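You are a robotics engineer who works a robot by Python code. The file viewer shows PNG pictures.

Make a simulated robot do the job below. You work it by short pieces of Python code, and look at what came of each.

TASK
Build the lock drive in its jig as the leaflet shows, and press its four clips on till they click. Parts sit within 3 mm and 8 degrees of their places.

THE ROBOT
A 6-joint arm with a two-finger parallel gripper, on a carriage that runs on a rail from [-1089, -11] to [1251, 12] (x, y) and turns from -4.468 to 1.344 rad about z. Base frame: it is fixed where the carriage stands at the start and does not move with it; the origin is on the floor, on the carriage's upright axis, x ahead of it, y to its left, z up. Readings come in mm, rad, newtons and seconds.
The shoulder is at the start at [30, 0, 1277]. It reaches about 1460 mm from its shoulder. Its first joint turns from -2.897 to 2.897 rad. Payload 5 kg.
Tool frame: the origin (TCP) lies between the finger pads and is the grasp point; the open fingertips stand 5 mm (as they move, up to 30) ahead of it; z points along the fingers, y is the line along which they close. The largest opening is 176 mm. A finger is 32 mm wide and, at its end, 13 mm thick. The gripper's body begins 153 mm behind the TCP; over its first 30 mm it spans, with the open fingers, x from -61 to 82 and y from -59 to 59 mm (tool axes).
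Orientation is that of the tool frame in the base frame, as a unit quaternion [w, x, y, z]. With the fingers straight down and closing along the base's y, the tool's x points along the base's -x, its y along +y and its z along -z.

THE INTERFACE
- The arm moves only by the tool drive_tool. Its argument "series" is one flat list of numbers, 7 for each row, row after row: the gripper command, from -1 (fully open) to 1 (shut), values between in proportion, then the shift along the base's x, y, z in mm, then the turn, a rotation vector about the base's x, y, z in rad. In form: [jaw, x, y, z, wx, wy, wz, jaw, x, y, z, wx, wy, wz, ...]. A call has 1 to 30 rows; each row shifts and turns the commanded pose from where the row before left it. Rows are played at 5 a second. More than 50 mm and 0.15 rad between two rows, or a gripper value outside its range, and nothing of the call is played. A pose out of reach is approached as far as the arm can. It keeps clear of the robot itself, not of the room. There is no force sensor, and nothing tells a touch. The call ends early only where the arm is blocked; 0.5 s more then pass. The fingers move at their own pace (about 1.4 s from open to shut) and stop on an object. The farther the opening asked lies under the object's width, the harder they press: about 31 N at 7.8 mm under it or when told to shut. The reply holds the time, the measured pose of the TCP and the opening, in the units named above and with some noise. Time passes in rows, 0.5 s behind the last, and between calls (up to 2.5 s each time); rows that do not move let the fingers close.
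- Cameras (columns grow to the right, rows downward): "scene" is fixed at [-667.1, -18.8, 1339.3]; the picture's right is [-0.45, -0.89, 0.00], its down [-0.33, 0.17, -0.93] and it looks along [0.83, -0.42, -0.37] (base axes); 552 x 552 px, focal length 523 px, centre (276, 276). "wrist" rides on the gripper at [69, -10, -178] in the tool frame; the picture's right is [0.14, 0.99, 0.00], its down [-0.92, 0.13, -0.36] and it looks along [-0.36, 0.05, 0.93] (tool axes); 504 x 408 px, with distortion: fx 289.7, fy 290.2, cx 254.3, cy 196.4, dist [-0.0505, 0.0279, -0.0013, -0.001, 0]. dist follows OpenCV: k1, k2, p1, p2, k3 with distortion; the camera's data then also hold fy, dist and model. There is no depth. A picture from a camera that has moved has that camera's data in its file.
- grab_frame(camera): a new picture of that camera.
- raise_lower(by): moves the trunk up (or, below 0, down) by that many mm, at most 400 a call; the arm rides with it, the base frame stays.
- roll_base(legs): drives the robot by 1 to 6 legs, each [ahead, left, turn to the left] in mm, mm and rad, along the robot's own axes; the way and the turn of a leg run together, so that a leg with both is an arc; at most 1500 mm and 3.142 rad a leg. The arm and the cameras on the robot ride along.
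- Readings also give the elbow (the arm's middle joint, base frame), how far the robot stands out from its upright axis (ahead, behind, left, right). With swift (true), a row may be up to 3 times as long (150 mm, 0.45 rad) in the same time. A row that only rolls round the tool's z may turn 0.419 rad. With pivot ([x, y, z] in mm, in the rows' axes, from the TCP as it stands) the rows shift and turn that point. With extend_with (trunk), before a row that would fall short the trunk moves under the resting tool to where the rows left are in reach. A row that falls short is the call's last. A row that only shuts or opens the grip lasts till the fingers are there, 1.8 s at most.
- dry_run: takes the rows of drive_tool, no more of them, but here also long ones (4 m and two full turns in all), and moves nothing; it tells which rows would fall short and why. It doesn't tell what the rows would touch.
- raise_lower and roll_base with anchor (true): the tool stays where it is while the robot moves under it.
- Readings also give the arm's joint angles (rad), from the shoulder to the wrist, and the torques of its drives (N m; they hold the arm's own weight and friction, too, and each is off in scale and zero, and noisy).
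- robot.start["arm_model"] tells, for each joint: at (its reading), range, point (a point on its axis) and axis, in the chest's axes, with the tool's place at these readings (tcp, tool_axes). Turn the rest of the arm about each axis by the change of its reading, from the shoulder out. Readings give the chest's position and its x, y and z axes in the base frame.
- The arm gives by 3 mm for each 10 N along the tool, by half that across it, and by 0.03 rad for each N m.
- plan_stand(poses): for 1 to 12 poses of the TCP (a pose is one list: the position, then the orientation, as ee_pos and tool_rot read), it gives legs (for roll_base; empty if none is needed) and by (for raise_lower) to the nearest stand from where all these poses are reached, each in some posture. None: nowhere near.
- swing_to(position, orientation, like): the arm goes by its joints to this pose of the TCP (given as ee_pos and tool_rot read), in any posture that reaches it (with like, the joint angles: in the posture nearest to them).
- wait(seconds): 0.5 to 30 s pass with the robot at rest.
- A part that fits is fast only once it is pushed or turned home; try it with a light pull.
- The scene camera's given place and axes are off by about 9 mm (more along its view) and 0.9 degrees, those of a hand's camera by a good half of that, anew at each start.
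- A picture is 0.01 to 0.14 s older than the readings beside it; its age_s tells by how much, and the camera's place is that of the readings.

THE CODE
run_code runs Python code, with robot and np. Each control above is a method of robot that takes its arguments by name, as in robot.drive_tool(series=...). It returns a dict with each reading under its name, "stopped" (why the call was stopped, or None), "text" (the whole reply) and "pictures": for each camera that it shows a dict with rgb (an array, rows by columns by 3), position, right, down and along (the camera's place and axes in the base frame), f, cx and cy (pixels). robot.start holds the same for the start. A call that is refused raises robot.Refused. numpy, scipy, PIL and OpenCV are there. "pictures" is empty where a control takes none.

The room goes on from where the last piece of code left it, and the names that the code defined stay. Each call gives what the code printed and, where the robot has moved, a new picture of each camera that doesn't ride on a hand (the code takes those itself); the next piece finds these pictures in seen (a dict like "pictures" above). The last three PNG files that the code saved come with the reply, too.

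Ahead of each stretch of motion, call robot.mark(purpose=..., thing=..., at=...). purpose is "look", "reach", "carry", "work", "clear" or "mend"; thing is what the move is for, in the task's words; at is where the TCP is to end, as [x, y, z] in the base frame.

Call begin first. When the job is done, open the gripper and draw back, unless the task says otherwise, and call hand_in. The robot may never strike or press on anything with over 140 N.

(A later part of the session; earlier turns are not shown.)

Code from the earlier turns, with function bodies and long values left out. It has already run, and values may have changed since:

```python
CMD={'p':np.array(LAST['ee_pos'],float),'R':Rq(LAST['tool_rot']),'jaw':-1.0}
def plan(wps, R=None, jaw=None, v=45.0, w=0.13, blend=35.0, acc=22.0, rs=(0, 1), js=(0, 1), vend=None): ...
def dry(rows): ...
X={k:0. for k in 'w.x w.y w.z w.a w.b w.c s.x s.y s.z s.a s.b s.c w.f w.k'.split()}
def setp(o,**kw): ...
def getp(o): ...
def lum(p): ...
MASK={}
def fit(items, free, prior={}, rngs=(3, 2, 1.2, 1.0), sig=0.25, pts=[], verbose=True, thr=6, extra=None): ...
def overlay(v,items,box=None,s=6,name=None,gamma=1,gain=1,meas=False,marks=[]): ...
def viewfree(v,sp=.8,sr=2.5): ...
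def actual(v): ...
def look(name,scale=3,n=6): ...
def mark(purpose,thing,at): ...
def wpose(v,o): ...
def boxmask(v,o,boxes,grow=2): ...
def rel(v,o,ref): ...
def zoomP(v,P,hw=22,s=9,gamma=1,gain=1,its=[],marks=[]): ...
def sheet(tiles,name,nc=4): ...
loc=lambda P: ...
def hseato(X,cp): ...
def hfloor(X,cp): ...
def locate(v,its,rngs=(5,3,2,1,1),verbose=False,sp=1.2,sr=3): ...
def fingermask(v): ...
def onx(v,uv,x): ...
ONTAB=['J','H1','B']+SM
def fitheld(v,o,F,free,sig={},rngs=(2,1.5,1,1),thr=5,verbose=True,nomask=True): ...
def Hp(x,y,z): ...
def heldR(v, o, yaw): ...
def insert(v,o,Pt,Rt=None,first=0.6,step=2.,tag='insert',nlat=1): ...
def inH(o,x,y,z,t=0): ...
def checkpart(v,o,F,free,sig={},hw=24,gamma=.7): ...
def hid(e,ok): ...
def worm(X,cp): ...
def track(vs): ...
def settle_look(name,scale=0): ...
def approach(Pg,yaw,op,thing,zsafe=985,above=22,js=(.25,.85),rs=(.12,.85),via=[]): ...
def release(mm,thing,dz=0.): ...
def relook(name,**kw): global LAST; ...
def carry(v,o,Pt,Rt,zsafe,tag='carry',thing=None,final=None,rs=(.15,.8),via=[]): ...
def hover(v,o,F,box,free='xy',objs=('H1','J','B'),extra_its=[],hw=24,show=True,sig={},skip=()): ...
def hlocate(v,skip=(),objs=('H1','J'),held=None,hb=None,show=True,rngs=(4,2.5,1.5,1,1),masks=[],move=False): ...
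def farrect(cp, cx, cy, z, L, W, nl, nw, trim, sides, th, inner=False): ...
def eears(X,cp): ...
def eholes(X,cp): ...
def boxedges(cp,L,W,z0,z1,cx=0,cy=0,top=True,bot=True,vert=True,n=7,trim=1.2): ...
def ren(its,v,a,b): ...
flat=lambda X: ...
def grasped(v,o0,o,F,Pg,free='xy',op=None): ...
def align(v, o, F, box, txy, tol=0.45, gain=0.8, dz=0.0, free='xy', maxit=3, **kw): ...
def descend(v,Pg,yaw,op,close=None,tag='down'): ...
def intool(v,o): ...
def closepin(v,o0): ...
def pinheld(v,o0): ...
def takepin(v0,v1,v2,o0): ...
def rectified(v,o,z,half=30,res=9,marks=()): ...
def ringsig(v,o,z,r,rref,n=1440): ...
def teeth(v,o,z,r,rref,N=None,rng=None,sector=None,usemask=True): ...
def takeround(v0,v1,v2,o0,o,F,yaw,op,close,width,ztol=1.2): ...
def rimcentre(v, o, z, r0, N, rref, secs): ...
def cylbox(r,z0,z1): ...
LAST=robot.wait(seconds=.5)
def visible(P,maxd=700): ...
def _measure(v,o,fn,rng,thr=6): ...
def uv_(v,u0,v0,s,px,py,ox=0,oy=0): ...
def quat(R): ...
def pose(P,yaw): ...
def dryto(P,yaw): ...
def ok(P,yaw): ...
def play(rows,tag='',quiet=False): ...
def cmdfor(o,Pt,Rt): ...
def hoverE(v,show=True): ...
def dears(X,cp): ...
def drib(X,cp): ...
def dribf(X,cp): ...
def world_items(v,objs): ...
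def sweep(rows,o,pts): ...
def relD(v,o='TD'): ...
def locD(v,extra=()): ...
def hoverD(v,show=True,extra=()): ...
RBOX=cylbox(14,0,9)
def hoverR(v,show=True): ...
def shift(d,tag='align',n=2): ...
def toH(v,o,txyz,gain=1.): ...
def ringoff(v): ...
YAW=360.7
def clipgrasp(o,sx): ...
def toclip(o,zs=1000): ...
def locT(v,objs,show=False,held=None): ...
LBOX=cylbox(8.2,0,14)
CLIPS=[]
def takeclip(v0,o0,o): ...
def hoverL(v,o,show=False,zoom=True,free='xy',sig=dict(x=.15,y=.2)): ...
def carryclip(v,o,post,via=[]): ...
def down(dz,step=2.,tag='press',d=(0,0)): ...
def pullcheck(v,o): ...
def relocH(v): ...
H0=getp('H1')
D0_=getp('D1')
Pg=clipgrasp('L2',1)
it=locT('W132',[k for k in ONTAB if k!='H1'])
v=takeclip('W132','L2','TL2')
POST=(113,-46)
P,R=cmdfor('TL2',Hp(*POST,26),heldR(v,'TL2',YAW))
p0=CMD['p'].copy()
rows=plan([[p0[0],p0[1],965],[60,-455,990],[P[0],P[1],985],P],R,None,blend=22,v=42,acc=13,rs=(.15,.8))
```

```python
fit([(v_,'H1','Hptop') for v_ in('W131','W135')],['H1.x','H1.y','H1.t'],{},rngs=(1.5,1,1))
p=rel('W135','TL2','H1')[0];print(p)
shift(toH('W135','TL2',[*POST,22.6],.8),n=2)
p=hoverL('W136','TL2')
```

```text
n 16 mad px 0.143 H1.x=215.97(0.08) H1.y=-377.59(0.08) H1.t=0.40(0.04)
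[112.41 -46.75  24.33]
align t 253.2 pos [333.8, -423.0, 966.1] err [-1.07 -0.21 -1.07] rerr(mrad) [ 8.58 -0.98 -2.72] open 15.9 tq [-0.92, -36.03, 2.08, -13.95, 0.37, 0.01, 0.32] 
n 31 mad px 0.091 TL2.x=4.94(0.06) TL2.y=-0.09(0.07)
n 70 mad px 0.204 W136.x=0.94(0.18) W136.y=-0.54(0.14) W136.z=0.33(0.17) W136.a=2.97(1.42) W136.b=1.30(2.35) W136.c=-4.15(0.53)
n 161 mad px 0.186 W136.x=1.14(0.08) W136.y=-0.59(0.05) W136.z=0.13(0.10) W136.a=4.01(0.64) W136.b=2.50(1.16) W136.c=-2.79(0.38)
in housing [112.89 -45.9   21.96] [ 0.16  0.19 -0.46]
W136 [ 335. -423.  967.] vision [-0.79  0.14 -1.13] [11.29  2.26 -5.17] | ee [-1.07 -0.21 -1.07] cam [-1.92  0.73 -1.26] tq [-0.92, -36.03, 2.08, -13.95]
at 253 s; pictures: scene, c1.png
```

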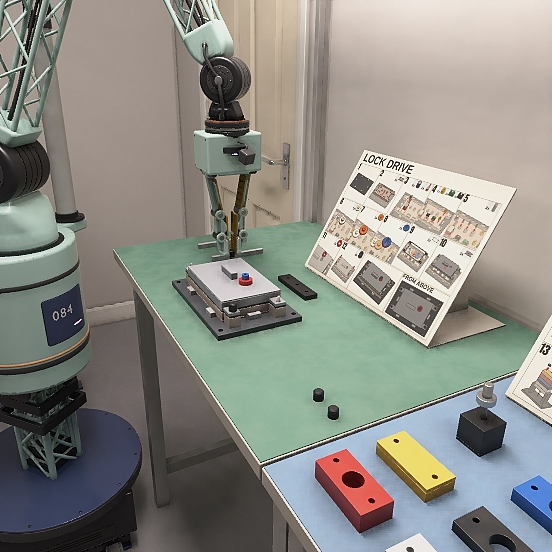

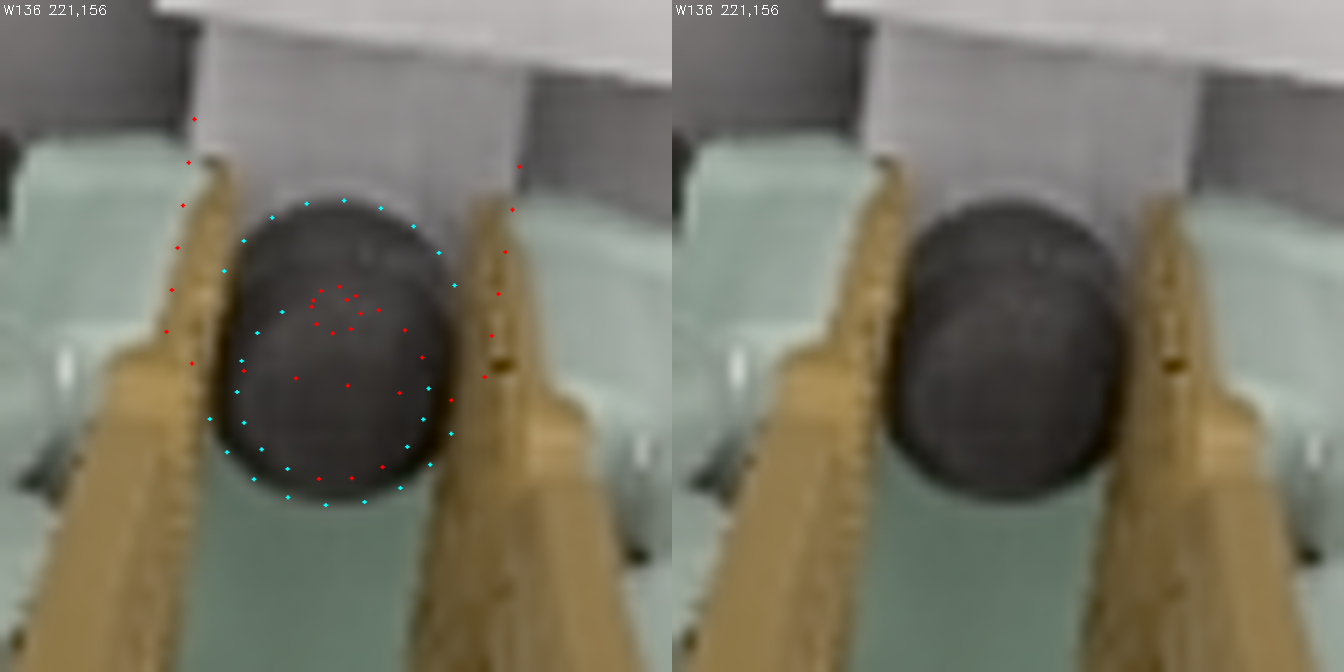

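```python
mark('work','clip',CMD['p']-[0,0,11])
down(8.);p=hoverL('W137','TL2',zoom=False)
if p[2]<16:
    down(p[2]-11.2+9.,2.);p=hoverL('W138','TL2')
```

```text
press t 254.3 pos [332.3, -423.8, 958.3] err [-2.57 -1.01 -0.87] rerr(mrad) [10.58 -0.97 -4.71] open 15.9 tq [-1.0, -36.91, 1.74, -13.81, 0.31, 0.03, 0.3] 
n 32 mad px 0.087 TL2.x=4.93(0.06) TL2.y=-0.12(0.07)
n 70 mad px 0.265 W137.x=0.14(0.17) W137.y=-0.88(0.12) W137.z=0.34(0.17) W137.a=3.31(1.41) W137.b=3.08(2.39) W137.c=-0.56(0.52)
n 161 mad px 0.175 W137.x=0.21(0.07) W137.y=-0.90(0.05) W137.z=0.08(0.10) W137.a=2.92(0.62) W137.b=2.30(1.10) W137.c=0.17(0.36)
in housing [112.72 -46.12  15.66] [ 0.17  0.23 -0.46]
W137 [ 335. -423.  959.] vision [-0.94 -0.05  0.57] [11.4   2.94 -5.11] | ee [-2.57 -1.01 -0.87] cam [-1.15  0.84  0.49] tq [-1.0, -36.91, 1.74, -13.81]
press t 255.9 pos [334.3, -424.0, 954.5] err [-0.57 -1.21  8.79] rerr(mrad) [10.51  9.03 -2.76] open 15.9 tq [-1.94, -24.33, 1.65, -7.98, 1.16, 0.08, 0.09] 
n 34 mad px 0.146 TL2.x=4.61(0.06) TL2.y=0.00(0.07)
n 66 mad px 0.247 W138.x=1.10(0.15) W138.y=-0.71(0.11) W138.z=0.28(0.17) W138.a=1.78(1.37) W138.b=1.92(2.39) W138.c=-1.54(0.53)
n 156 mad px 0.224 W138.x=1.36(0.06) W138.y=-0.82(0.05) W138.z=-0.00(0.10) W138.a=3.05(0.62) W138.b=4.12(1.11) W138.c=-0.77(0.37)
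in housing [113.35 -46.03   9.45] [ 0.2   0.73 -0.5 ]
W138 [ 335. -423.  946.] vision [-0.34 -0.1   7.78] [11.88 11.76 -5.94] | ee [-0.57 -1.21  8.79] cam [-1.7   0.72  7.78] tq [-1.94, -24.33, 1.65, -7.98]
at 256 s; pictures: scene, c1.png
```

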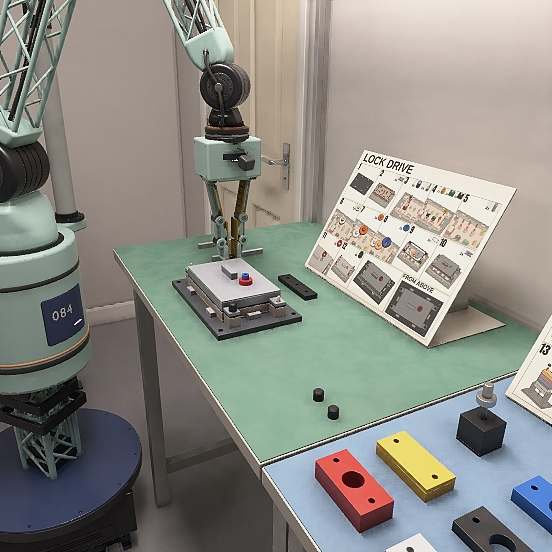

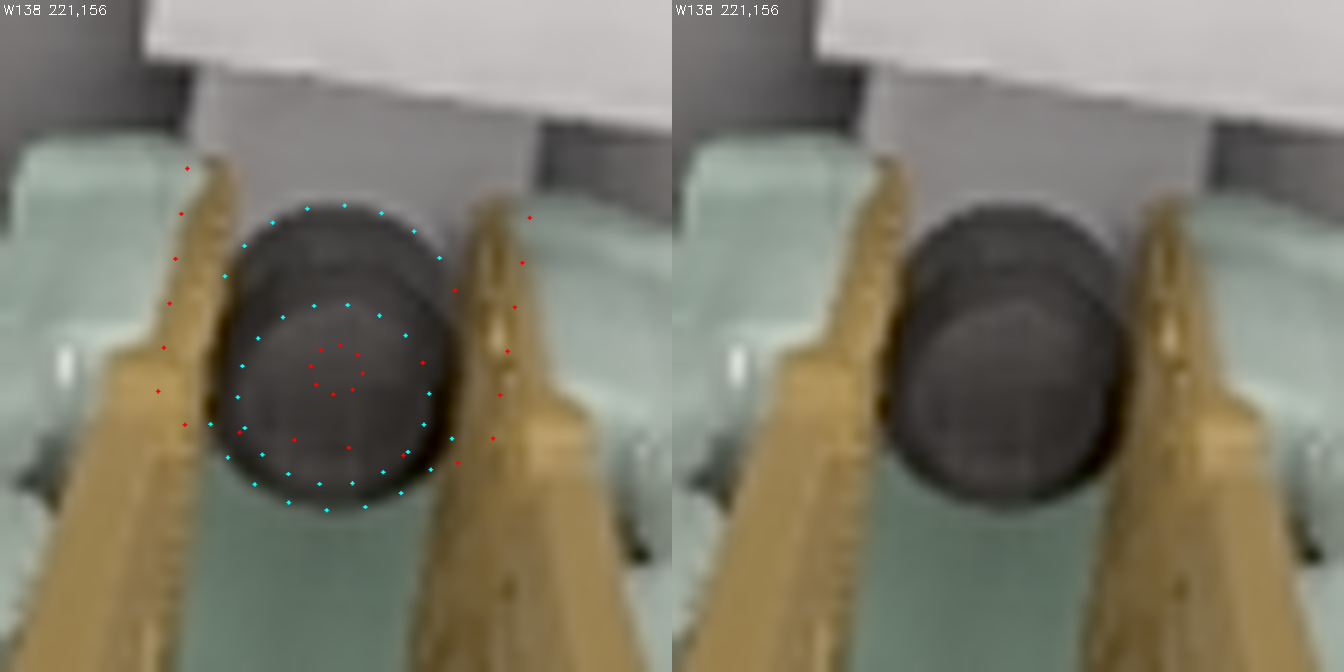

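```python
X['TL2.z']-=1.0;X['TL2.x']=4.93
def pullcheck2(v,vp,o):
    look(v,0)
    fitheld(v,o,('Lbot','Lback','Ltop'),'z',dict(z=3),thr=3)
    it=hlocate(v,objs=[k for k in ONTAB if k!='H1'],show=False,held=o,hb=LBOX,masks=CLIPS)
    print('clip in housing: pressed',rel(vp,o,'H1')[0],'pulled',rel(v,o,'H1')[0]);track([v])
    P=wpose(v,o)[0]+[0,0,4]
    a=zoomP(vp,wpose(vp,o)[0]+[0,0,4],40,8,gamma=.7);b=zoomP(v,P,40,8,gamma=.7)
    for im in(a,b):
        for y in range(40,640,80): im[y,::4]=(255,0,255)
    sheet([a,b],'c1.png',2)
mark('work','clip',CMD['p']+[0,0,11])
down(-11.,3.,'pull');pullcheck2('W139','W138','TL2')
```

```text
pull t 257.1 pos [333.8, -422.4, 956.4] err [-1.07  0.39 -0.31] rerr(mrad) [ 4.61 -5.01 -2.71] open 15.9 tq [-1.99, -37.43, 2.28, -13.36, 0.11, 0.22, 0.56] 
n 34 mad px 0.142 TL2.z=31.85(0.18)
n 68 mad px 0.244 W139.x=0.71(0.16) W139.y=0.66(0.12) W139.z=0.06(0.17) W139.a=2.31(1.38) W139.b=1.86(2.36) W139.c=-2.87(0.54)
clip in housing: pressed [113.04 -46.03  10.56] pulled [112.89 -45.75  13.88]
W139 [ 335. -423.  957.] vision [-0.86  0.28  0.15] [ 8.89  0.22 -6.52] | ee [-1.07  0.39 -0.31] cam [-1.56 -0.38  0.09] tq [-1.99, -37.43, 2.28, -13.36]
at 257 s; pictures: scene, c1.png
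```

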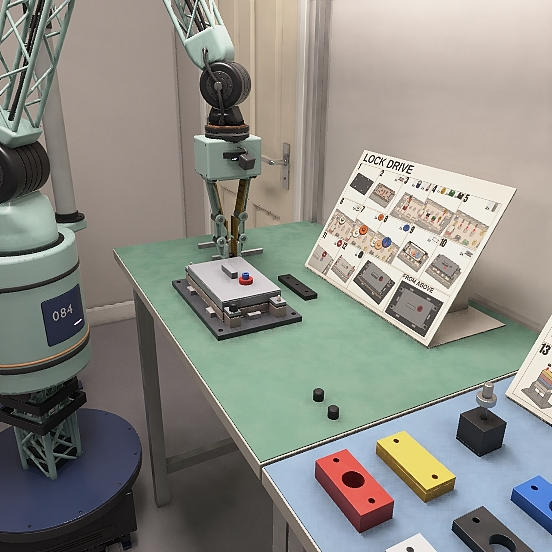

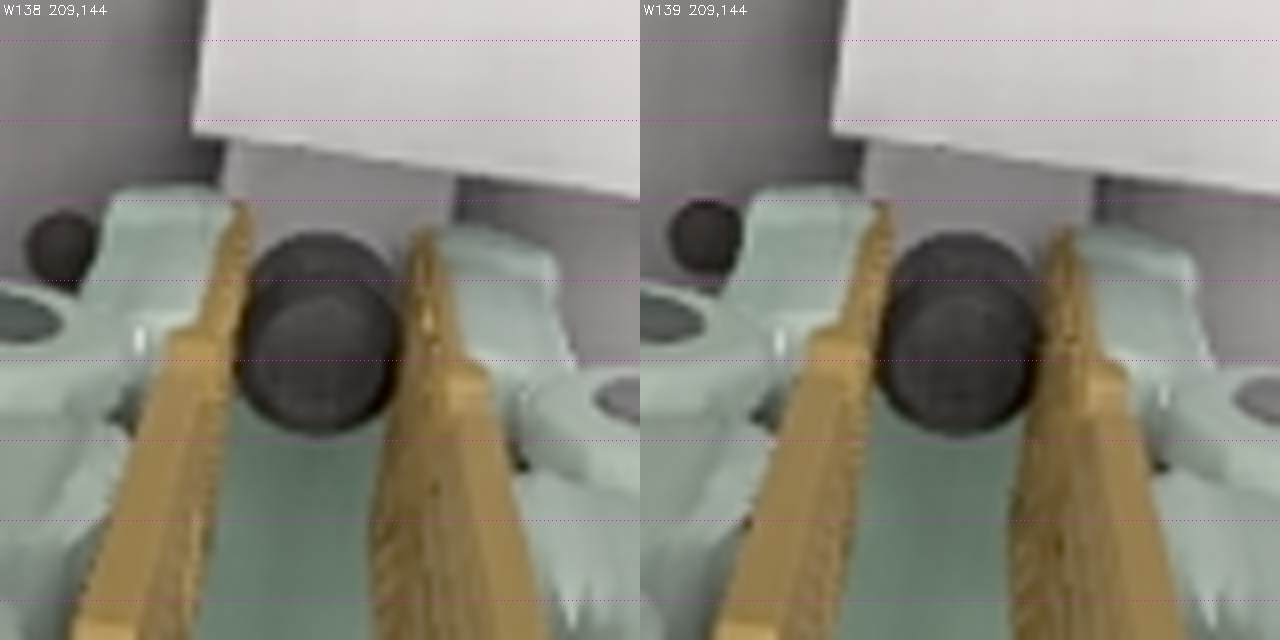

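```python
down(0.,1.,'pull',d=(-.7,.5)) if False else play([[CMD['jaw'],-.7,.5,0,0,0,0]],'pull')
pullcheck2('W140','W138','TL2')
```

```text
pull t 257.5 pos [332.2, -422.4, 956.4] err [-1.97 -0.11 -0.31] rerr(mrad) [ 6.61 -4.99 -2.7 ] open 15.9 tq [-0.61, -37.44, 1.88, -13.92, 0.28, 0.01, 0.33] 
n 36 mad px 0.148 TL2.z=31.85(0.18)
n 67 mad px 0.195 W140.x=1.11(0.16) W140.y=-0.65(0.12) W140.z=0.64(0.17) W140.a=1.15(1.36) W140.b=1.19(2.38) W140.c=-0.65(0.53)
clip in housing: pressed [113.04 -46.03  10.56] pulled [112.4  -45.27  14.22]
W140 [ 334. -422.  957.] vision [-0.7   0.23  0.51] [ 9.72 -1.26 -5.64] | ee [-1.97 -0.11 -0.31] cam [-1.81  0.88 -0.13] tq [-0.61, -37.44, 1.88, -13.92]
at 258 s; pictures: scene, c1.png
```

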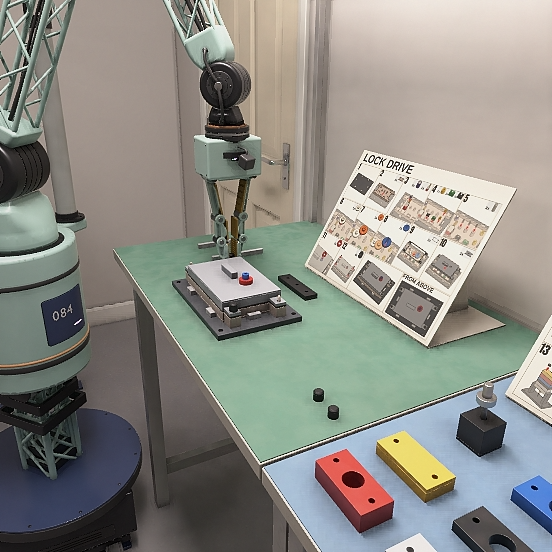

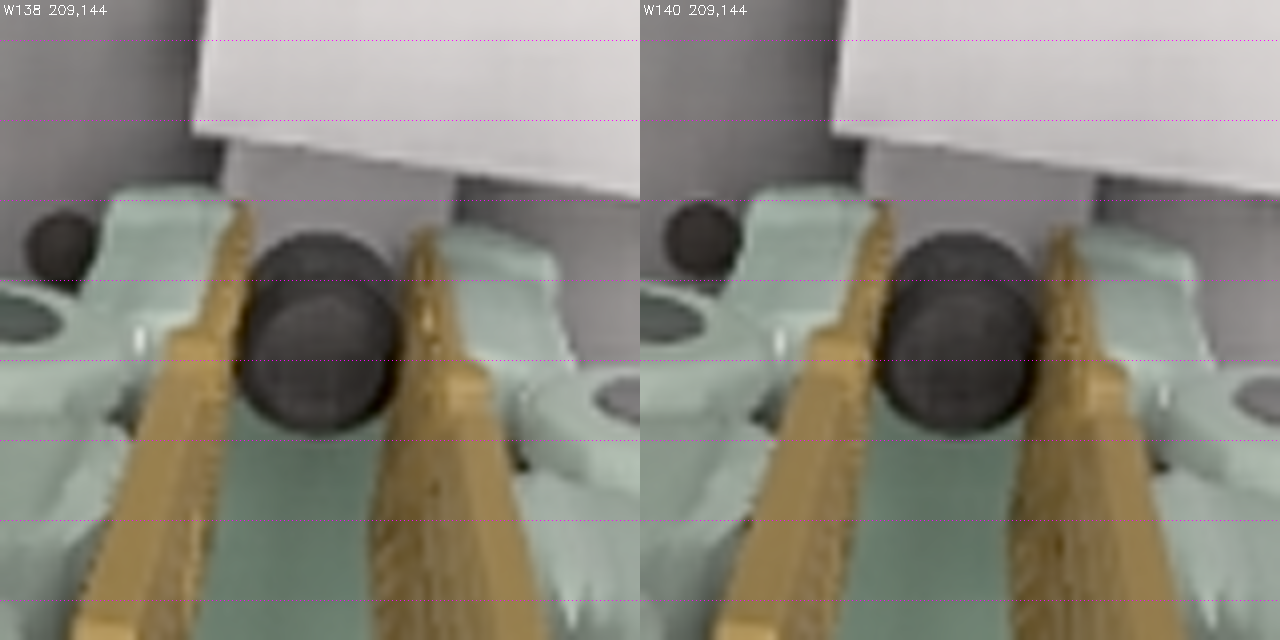

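```python
mark('work','clip',CMD['p']-[0,0,3.7])
down(3.8,1.9,'set down')
release(25,'clip')
look('W141',0);inH('K_2',113,-46,10.6);CLIPS.append(('K_2',LBOX))
it=relocH('W141');overlay('W141',it+[('W141','K_2',f) for f in('Ltop','Lbot')],box=(0,504,0,408),s=3,name='o1.png')
Pg=clipgrasp('L3',1)
BIAS=np.array([-1.3,1.1,.3]);RBIAS=np.array([8.5,-3,-4])
toclip('L3',zs=1002)
look('W142',2);it=locT('W142',[k for k in ONTAB if k!='H1']);print(actual('W142')[0]-Pg);track(['W142'])
```

```text
set down t 258.1 pos [332.6, -422.0, 952.3] err [-1.57  0.29 -0.61] rerr(mrad) [ 4.55  3.   -0.74] open 15.9 tq [0.94, -34.7, 1.99, -13.13, -0.08, -0.04, 0.46] 
release t 258.9 pos [332.6, -422.4, 952.2] err [-1.57 -0.11 -0.71] rerr(mrad) [ 8.6  -2.98 -2.71] open 25.3 tq [-0.9, -36.77, 1.75, -13.23, 0.42, 0.03, 0.32] 
n 60 mad px 0.204 W141.x=1.45(0.15) W141.y=-1.47(0.12) W141.z=0.96(0.17) W141.a=3.01(1.35) W141.b=0.65(2.41) W141.c=-1.90(0.52)
n 154 mad px 0.148 W141.x=1.50(0.09) W141.y=-1.51(0.10) W141.z=0.88(0.13) W141.a=2.93(0.84) W141.b=0.91(1.28) W141.c=-2.27(0.50) D1.x=214.34(0.08) D1.y=-376.50(0.10) D1.t=180.60(0.05) H1.x=215.04(0.19) H1.y=-377.24(0.37) H1.t=0.93(0.19)
above clip t 262.4 pos [-135.2, -365.5, 933.5] err [0.07 0.77 1.51] rerr(mrad) [ 6.5  -3.01 -2.21] open 27.7 tq [-0.76, -63.78, 2.09, -19.83, 0.35, 0.05, 0.27] 
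n 74 mad px 0.168 W142.x=0.45(0.07) W142.y=-2.11(0.13) W142.z=-0.22(0.30) W142.a=-0.26(2.69) W142.b=-0.17(1.41) W142.c=0.38(0.66)
n 74 mad px 0.168 W142.x=0.45(0.07) W142.y=-2.11(0.13) W142.z=-0.22(0.30) W142.a=-0.26(2.69) W142.b=-0.17(1.41) W142.c=0.38(0.66)
[ 1.82  0.11 20.93]
W142 [-135. -366.  932.] vision [0.52 1.21 1.23] [ 6.49 -1.05 -3.56] | ee [0.07 0.77 1.51] cam [0.06 3.32 1.45] tq [-0.76, -63.78, 2.09, -19.83]
at 263 s; pictures: scene, o1.png, W142.png
```

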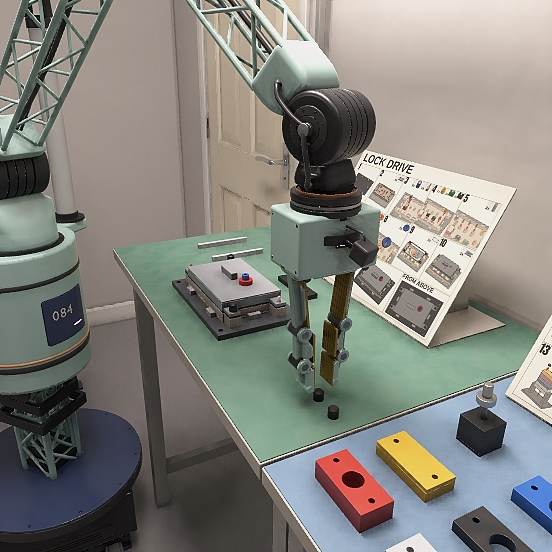

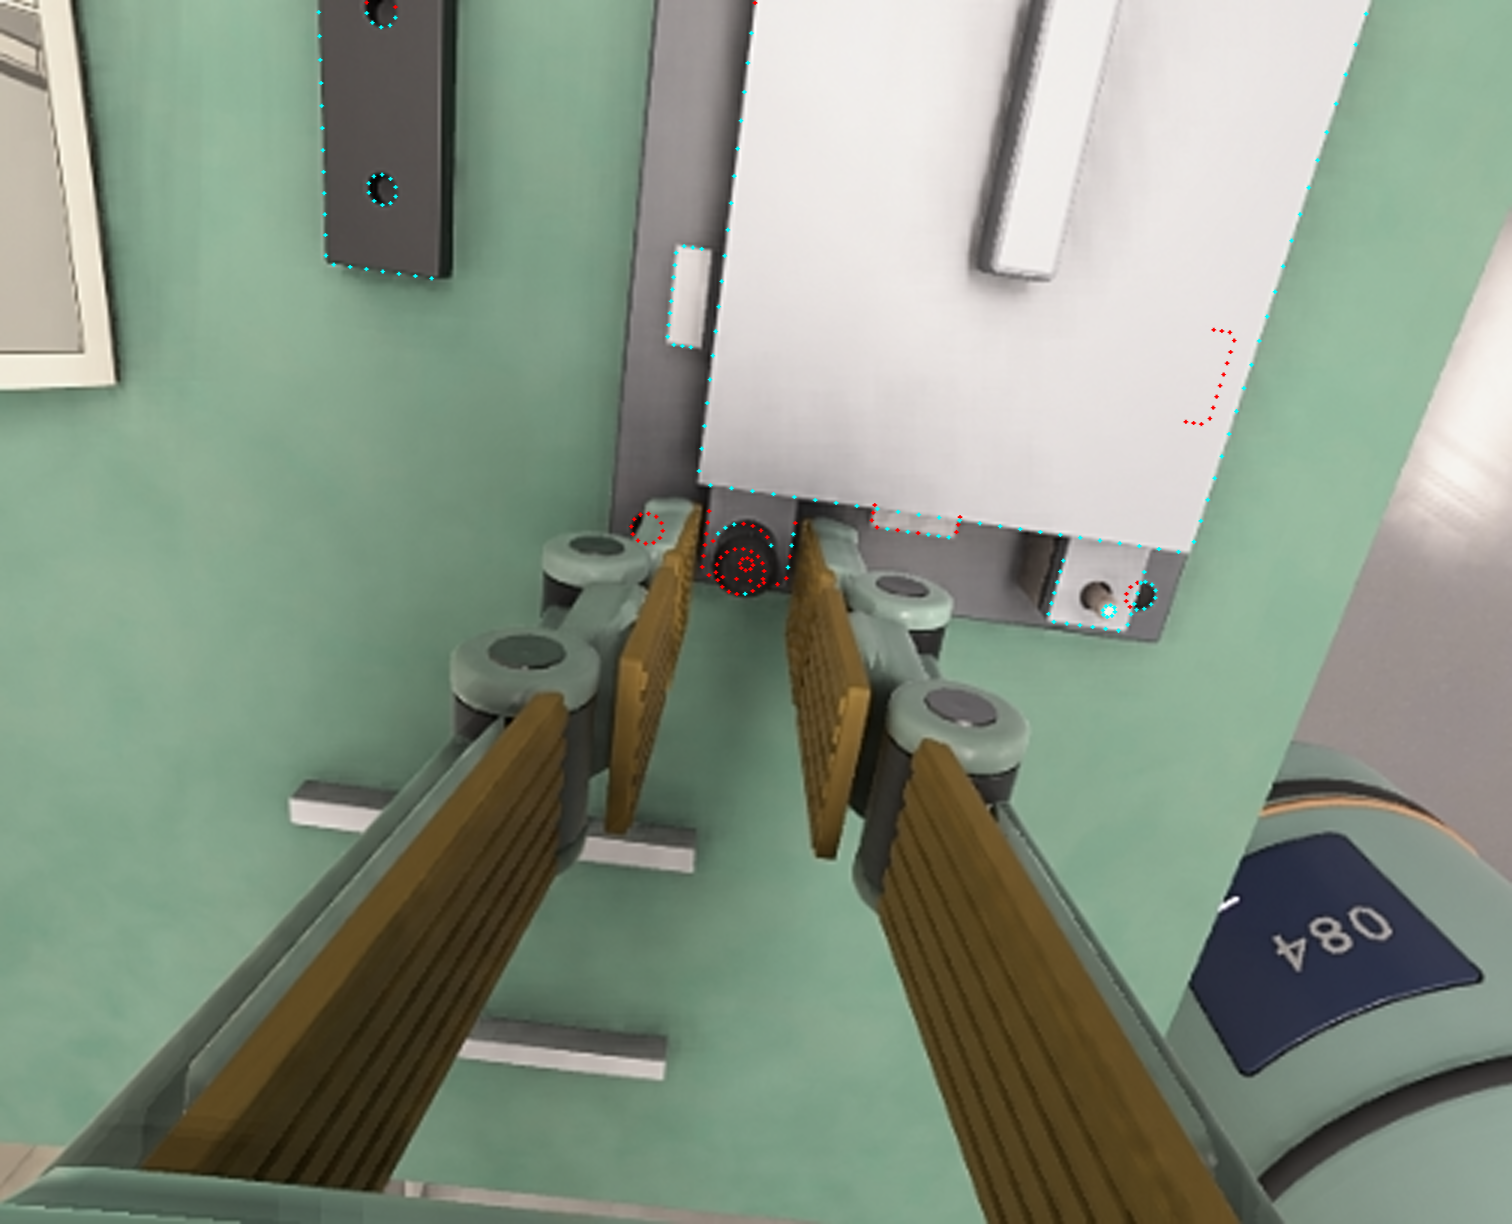

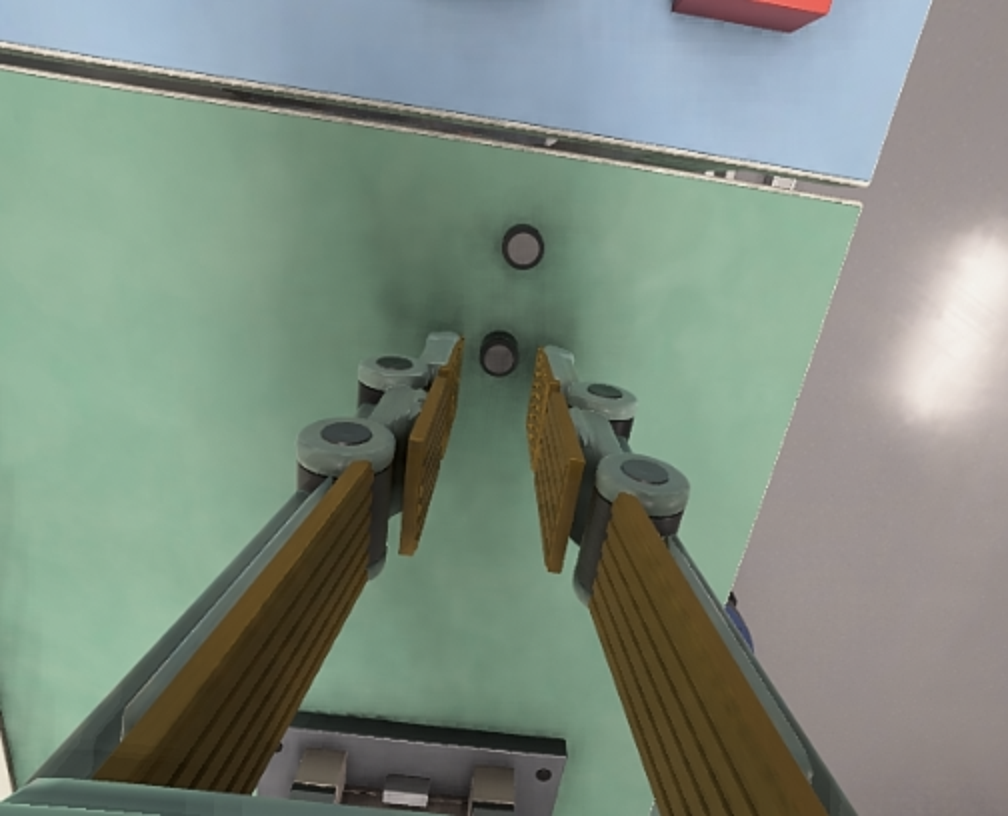

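```python
inH('K_1',-113,46,11.);inH('K_2',113,-46,10.6)
v=takeclip('W142','L3','TL3')
POST=(113,46)
BIAS=np.array([-.7,.3,0.]);RBIAS=np.array([10.,0,-4.5])
P,R=cmdfor('TL3',Hp(*POST,26),heldR(v,'TL3',YAW));p0=CMD['p'].copy()
assert abs(LAST['opening']-15.6)<1.5
rows=plan([[p0[0],p0[1],965],[50,-340,990],[P[0],P[1],985],P],R,None,blend=22,v=42,acc=13,rs=(.15,.8));print((np.cumsum(rows[:,1:4],0)+CMD['p']).round())
dry(np.r_[rows,[[CMD['jaw'],0,0,-26,0,0,0]]])
```

```text
[ -1.82  -0.11 -20.93]
down t 264.2 pos [-137.6, -367.1, 910.4] err [-0.51 -0.72 -0.95] rerr(mrad) [ 5.49 -0.03 -2.  ] open 24.9 tq [-0.52, -64.44, 2.02, -19.22, 0.43, -0.08, 0.26] 
n 66 mad px 0.181 W143.x=1.16(0.10) W143.y=-0.93(0.10) W143.z=1.09(0.33) W143.a=-0.11(2.82) W143.b=-1.11(2.70) W143.c=1.43(1.61)
n 66 mad px 0.181 W143.x=1.16(0.10) W143.y=-0.93(0.10) W143.z=1.09(0.33) W143.a=-0.11(2.82) W143.b=-1.11(2.70) W143.c=1.43(1.61)
[-0.83 -1.58  0.43] [-0.64  1.34  1.58]
W143 [-137. -366.  911.] vision [-0.31 -0.37  1.36] [ 6.86 -0.68 -2.2 ] | ee [-0.51 -0.72 -0.95] cam [-1.48  0.55  0.27] tq [-0.52, -64.44, 2.02, -19.22]
[ 2.6   1.64 33.06]
grip t 265.1 pos [-138.1, -365.4, 912.2] err [-0.99 -0.61  0.85] rerr(mrad) [ 5.49 -0.03 -2.  ] open 15.6 tq [-0.78, -64.2, 1.7, -19.52, 0.47, -0.04, 0.25] 
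n 34 mad px 0.090 W144.x=0.45(0.12) W144.y=-2.27(0.16) W144.z=-1.39(0.67) W144.a=0.26(2.83) W144.b=-0.36(2.84) W144.c=0.65(2.97)
n 34 mad px 0.090 W144.x=0.45(0.12) W144.y=-2.27(0.16) W144.z=-1.39(0.67) W144.a=0.26(2.83) W144.b=-0.36(2.84) W144.c=0.65(2.97)
[-1.19  0.2  -1.25]
{'x': np.float64(2.29), 'y': np.float64(-0.15), 'z': np.float64(31.38), 'a': np.float64(-0.03), 'b': np.float64(0.03), 't': np.float64(179.2)}
n 33 mad px 0.323 TL3.x=2.42(0.06) TL3.y=0.00(0.07)
[[-137. -365.  919.]
 [-137. -365.  939.]
 [-123. -363.  966.]
 [ -83. -358.  972.]
 [ -43. -352.  978.]
 [  -3. -347.  983.]
 [  38. -342.  988.]
 [  78. -339.  989.]
 [ 119. -337.  989.]
 [ 160. -336.  988.]
 [ 201. -334.  987.]
 [ 242. -333.  987.]
 [ 283. -331.  986.]
 [ 315. -330.  985.]
 [ 330. -330.  976.]
 [ 330. -330.  969.]]
every row is in reach
at 265 s; pictures: scene, c2.png
```

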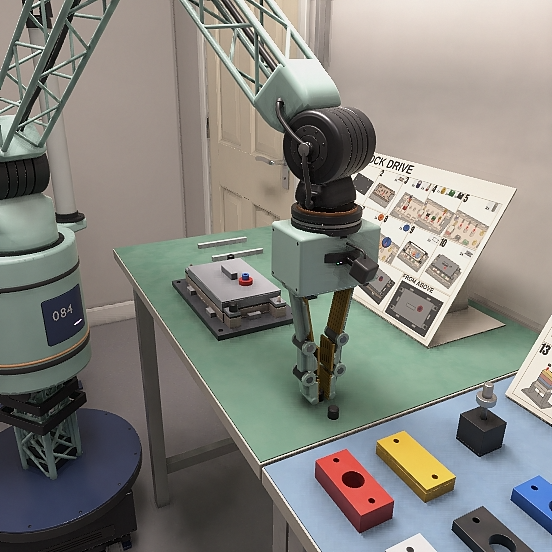

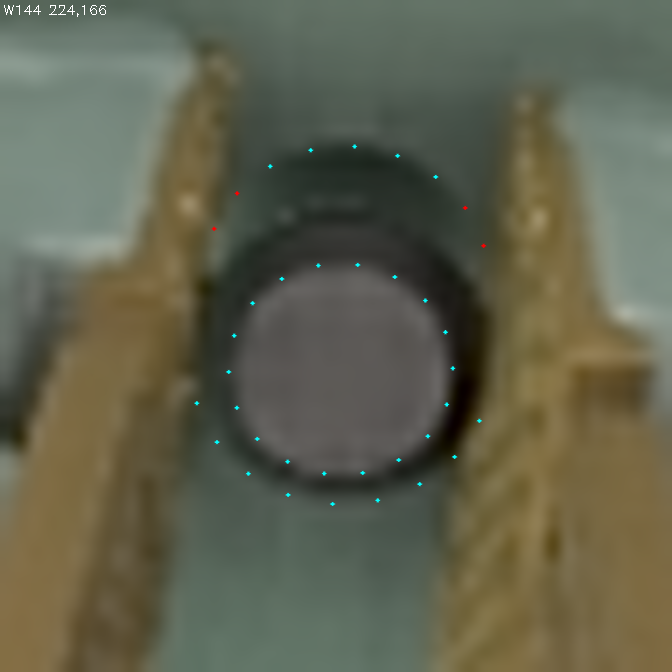

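```python
locT('W144',['J','B','L3','L4']);print(intool('W144','L3'))
X['TL3.z']=32.6;fitheld('W144','TL3',('Lbot','Lback','Ltop'),'xy',thr=3)
P,R=cmdfor('TL3',Hp(*POST,26),heldR('W144','TL3',YAW));p0=CMD['p'].copy()
rows=plan([[p0[0],p0[1],965],[50,-340,990],[P[0],P[1],986],P],R,None,blend=22,v=42,acc=13,rs=(.15,.8))
mark('carry','clip',P-[0,0,15]);play(rows,'carry');robot.wait(seconds=.5)
p=hoverL('W145','TL3',True)
```

```text
n 45 mad px 0.168 W144.x=0.29(0.10) W144.y=-2.34(0.14) W144.z=-0.15(0.36) W144.a=0.33(2.83) W144.b=-1.79(2.71) W144.c=0.14(2.54)
n 45 mad px 0.168 W144.x=0.29(0.10) W144.y=-2.34(0.14) W144.z=-0.15(0.36) W144.a=0.33(2.83) W144.b=-1.79(2.71) W144.c=0.14(2.54)
[ 2.18 -0.09 32.62]
n 33 mad px 0.245 TL3.x=1.97(0.06) TL3.y=0.05(0.06)
carry t 268.7 pos [328.5, -328.8, 971.1] err [-1.47  0.94  1.38] rerr(mrad) [ 8.51 -2.59 -2.7 ] open 15.6 tq [-0.64, -31.32, 1.89, -12.63, 0.32, 0.0, 0.29] 
n 29 mad px 0.123 TL3.x=2.15(0.07) TL3.y=-0.11(0.07)
n 53 mad px 0.113 W145.x=1.85(0.19) W145.y=0.12(0.18) W145.z=0.77(0.33) W145.a=3.60(1.93) W145.b=-1.60(2.29) W145.c=-0.65(0.54)
n 124 mad px 0.135 W145.x=2.08(0.09) W145.y=0.18(0.05) W145.z=0.44(0.15) W145.a=2.36(0.68) W145.b=-0.52(1.19) W145.c=-1.47(0.37)
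in housing [112.36  48.12  29.1 ] [ 0.01  0.1  -1.05]
W145 [ 330. -330.  970.] vision [-1.14  2.57  3.09] [10.15  1.76 -4.93] | ee [-1.47  0.94  1.38] cam [-3.22  2.39  2.65] tq [-0.64, -31.32, 1.89, -12.63]
at 269 s; pictures: scene, o1.png, c1.png
```

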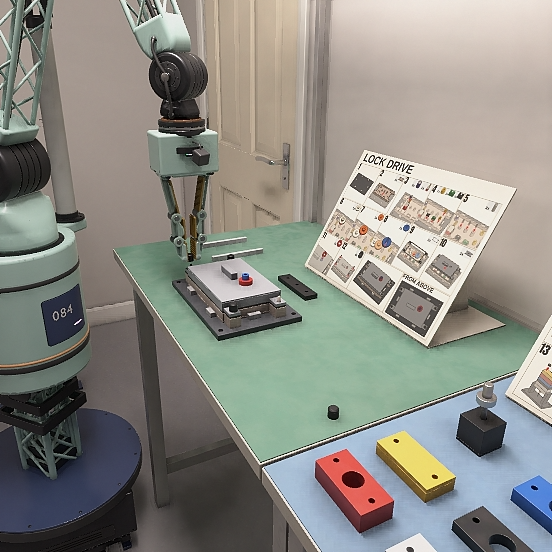

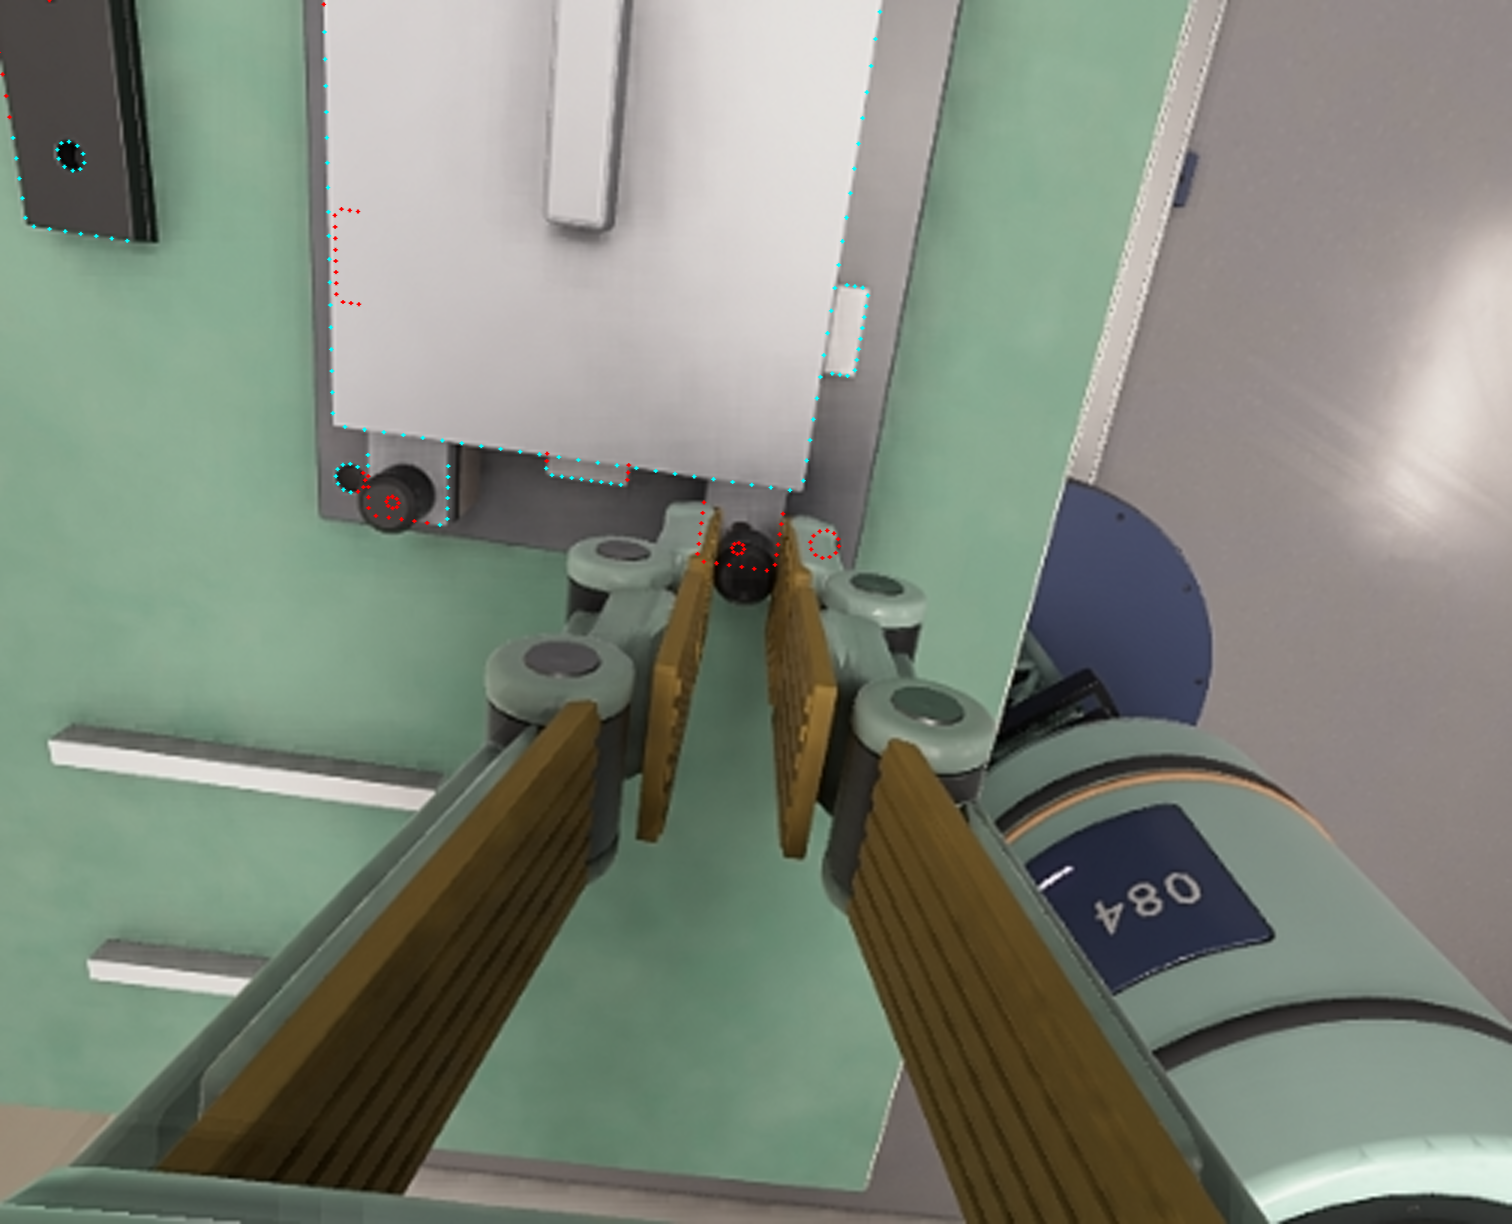

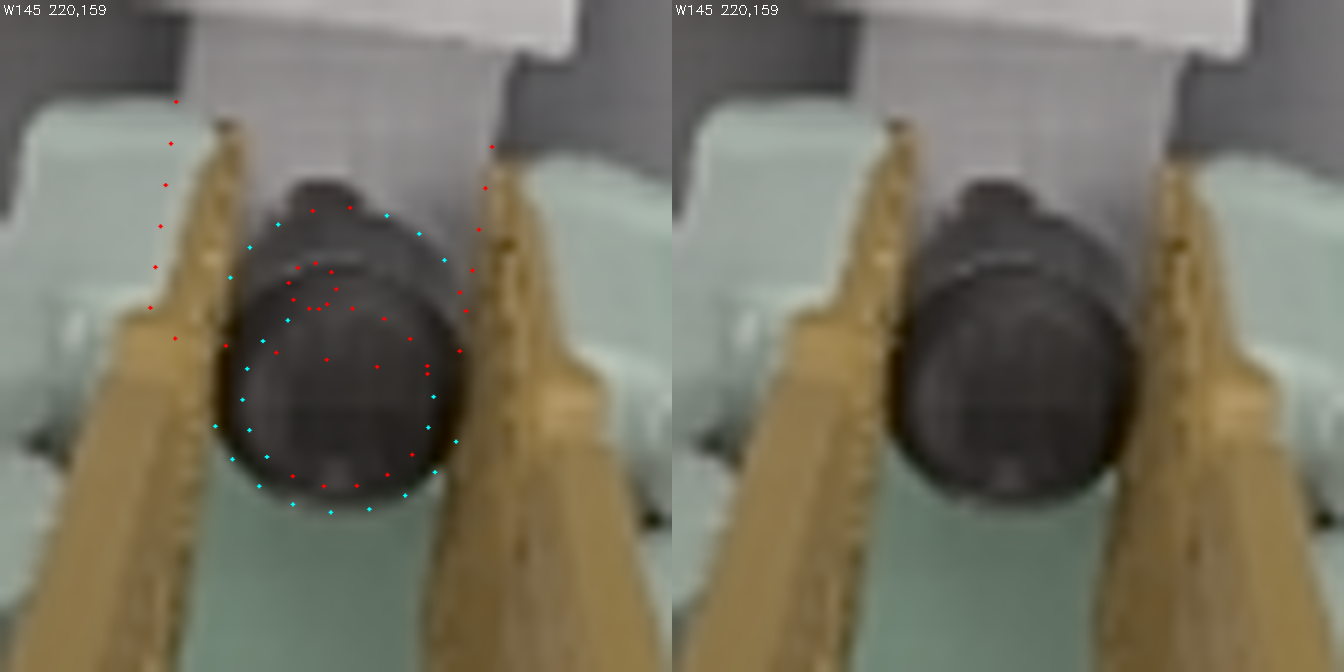

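```python
shift(toH('W145','TL3',[*POST,23.2],.75),n=3)
p=hoverL('W146','TL3')
```

```text
align t 270.1 pos [329.6, -330.7, 963.9] err [-0.88  0.62  0.07] rerr(mrad) [ 8.5  -0.59 -2.71] open 15.6 tq [-0.84, -31.04, 1.75, -12.59, 0.36, 0.09, 0.27] 
n 29 mad px 0.193 TL3.x=2.22(0.06) TL3.y=-0.13(0.07)
n 49 mad px 0.183 W146.x=0.82(0.18) W146.y=-0.64(0.16) W146.z=0.50(0.31) W146.a=1.63(1.90) W146.b=0.36(2.34) W146.c=0.35(0.53)
n 120 mad px 0.200 W146.x=1.11(0.09) W146.y=-0.52(0.05) W146.z=-0.07(0.15) W146.a=-0.79(0.76) W146.b=1.44(1.18) W146.c=-0.93(0.37)
in housing [113.07  45.69  21.83] [ 0.04  0.04 -1.07]
W146 [ 330. -331.  964.] vision [-0.86  1.73  1.72] [10.63  0.68 -5.29] | ee [-0.88  0.62  0.07] cam [-1.97  2.25  1.8 ] tq [-0.84, -31.04, 1.75, -12.59]
at 270 s; pictures: scene, c1.png
```

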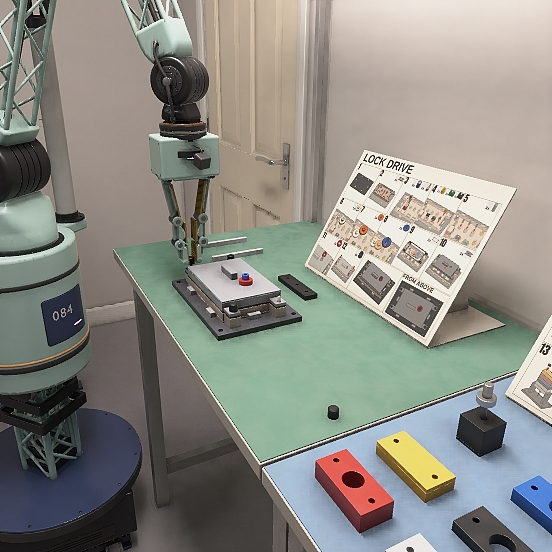

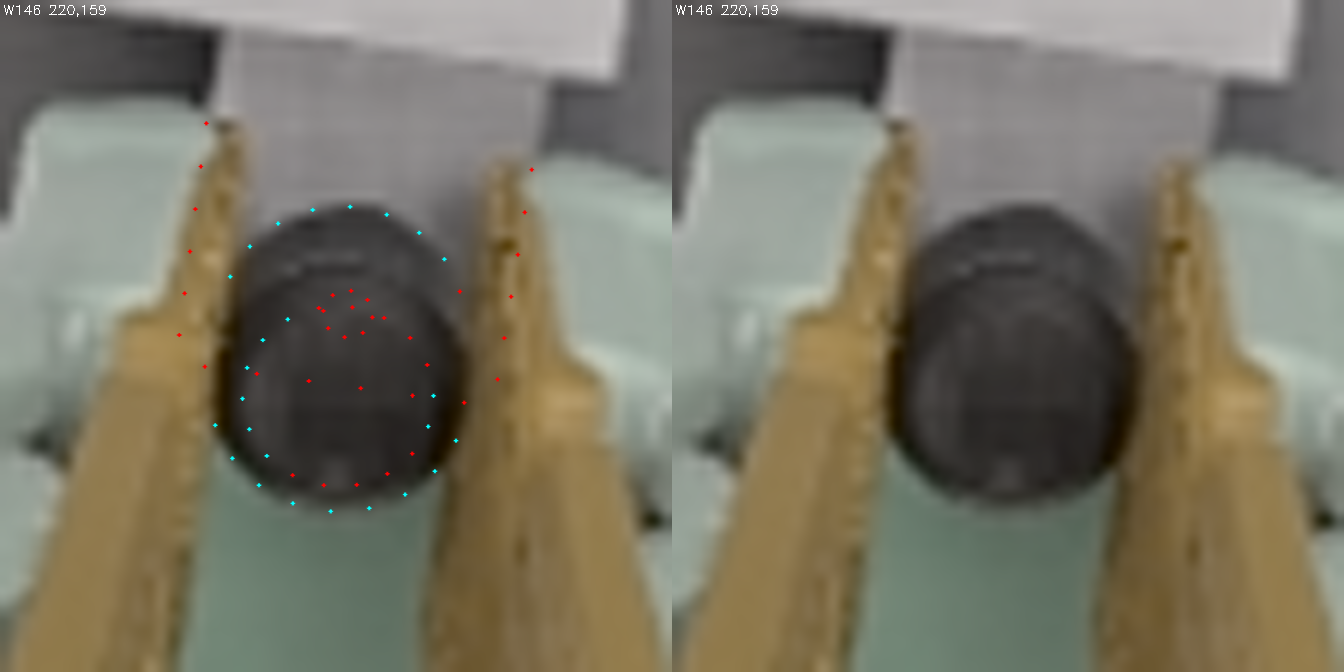

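```python
mark('work','clip',CMD['p']-[0,0,11])
down(8.,d=(0,.2));p=hoverL('W147','TL3',zoom=False)
if p[2]<16.3:
    down(p[2]-10.7+9.,2.);p=hoverL('W148','TL3')
```

```text
press t 271.2 pos [329.1, -330.9, 955.3] err [-1.38  0.22 -0.53] rerr(mrad) [ 8.5  -0.59 -2.71] open 15.6 tq [-0.7, -31.79, 1.69, -12.34, 0.39, -0.04, 0.27] 
n 32 mad px 0.156 TL3.x=2.18(0.06) TL3.y=-0.11(0.07)
n 47 mad px 0.141 W147.x=0.42(0.16) W147.y=-0.21(0.16) W147.z=0.57(0.31) W147.a=2.53(1.99) W147.b=-0.42(2.30) W147.c=0.06(0.55)
n 117 mad px 0.151 W147.x=0.65(0.07) W147.y=-0.04(0.05) W147.z=-0.00(0.14) W147.a=-0.02(0.77) W147.b=0.85(1.13) W147.c=-0.66(0.37)
in housing [112.77  45.69  13.43] [ 0.05  0.06 -1.06]
W147 [ 330. -331.  956.] vision [-1.19  1.5   1.32] [10.82  1.04 -5.14] | ee [-1.38  0.22 -0.53] cam [-1.84  1.54  1.32] tq [-0.7, -31.79, 1.69, -12.34]
press t 272.6 pos [329.0, -329.3, 952.6] err [-1.48  1.82  8.5 ] rerr(mrad) [ 8.46  3.4  -4.73] open 15.6 tq [-0.58, -21.4, 1.88, -8.36, 0.44, -0.66, 0.21] 
n 33 mad px 0.157 TL3.x=1.36(0.06) TL3.y=0.03(0.08)
n 42 mad px 0.129 W148.x=1.77(0.15) W148.y=-0.00(0.16) W148.z=0.32(0.32) W148.a=2.42(2.16) W148.b=-0.38(2.30) W148.c=-1.20(0.56)
n 106 mad px 0.198 W148.x=1.51(0.08) W148.y=0.12(0.05) W148.z=0.07(0.15) W148.a=0.72(0.91) W148.b=-3.64(1.18) W148.c=-1.01(0.39)
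in housing [113.25  46.37   8.89] [-0.07  0.04 -1.14]
W148 [ 330. -331.  944.] vision [-1.56  2.11  8.51] [ 8.82  0.66 -6.42] | ee [-1.48  1.82  8.5 ] cam [-3.06  1.99  8.44] tq [-0.58, -21.4, 1.88, -8.36]
at 273 s; pictures: scene, c1.png
```

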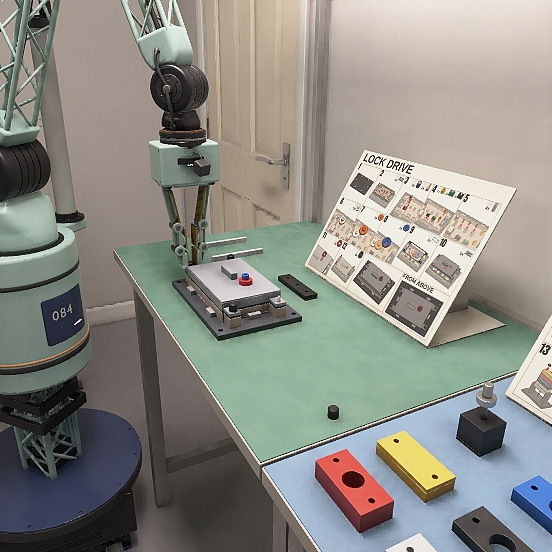

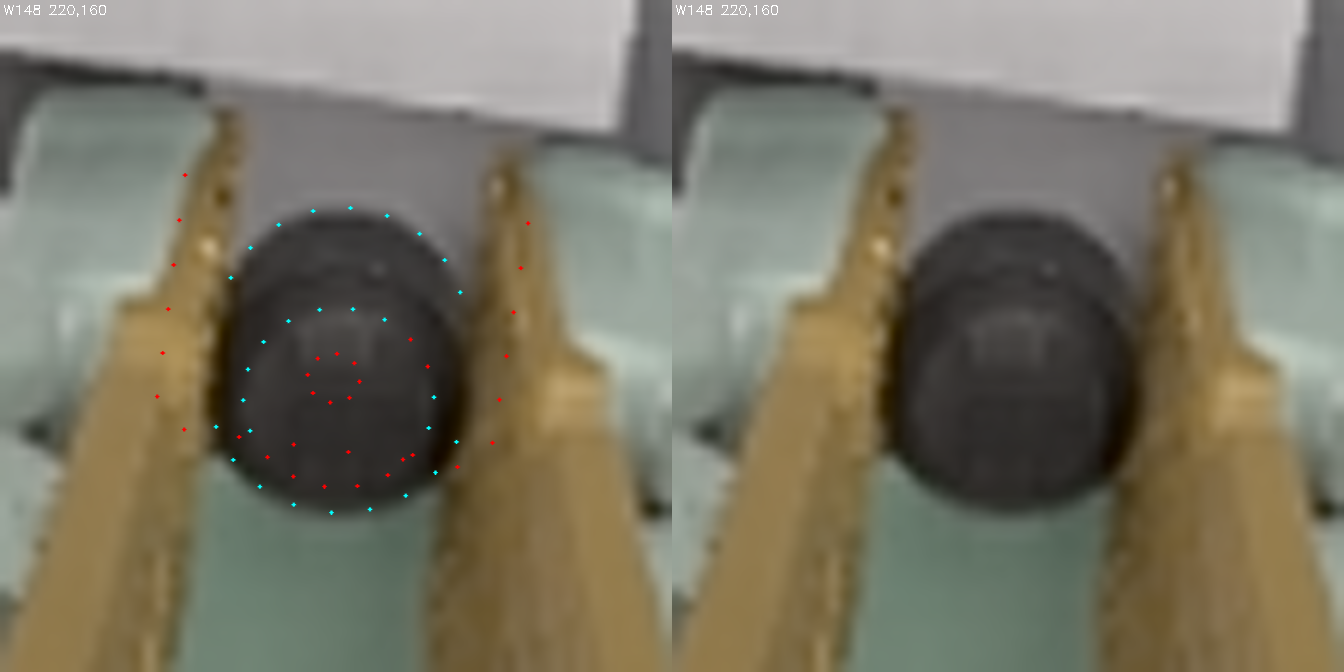

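```python
X['TL3.z']-=2.5;X['TL3.x']=2.18
mark('work','clip',CMD['p']+[0,0,10.5])
down(-10.6,3.,'pull',d=(0,.2));pullcheck2('W149','W148','TL3')
```

```text
pull t 273.8 pos [328.9, -330.3, 954.6] err [-1.58  0.62 -0.1 ] rerr(mrad) [ 8.5  -0.59 -2.71] open 15.6 tq [-1.04, -32.37, 1.56, -10.35, 0.51, 0.09, 0.18] 
n 29 mad px 0.109 TL3.z=29.22(0.17)
n 43 mad px 0.207 W149.x=1.35(0.16) W149.y=-0.23(0.16) W149.z=0.19(0.31) W149.a=1.56(2.05) W149.b=1.26(2.35) W149.c=0.26(0.55)
clip in housing: pressed [112.43  46.38  12.27] pulled [113.21  46.19  15.06]
W149 [ 330. -331.  955.] vision [-0.81  1.61  0.7 ] [13.43 -0.69 -4.02] | ee [-1.58  0.62 -0.1 ] cam [-2.16  1.84  0.51] tq [-1.04, -32.37, 1.56, -10.35]
at 274 s; pictures: scene, c1.png
```

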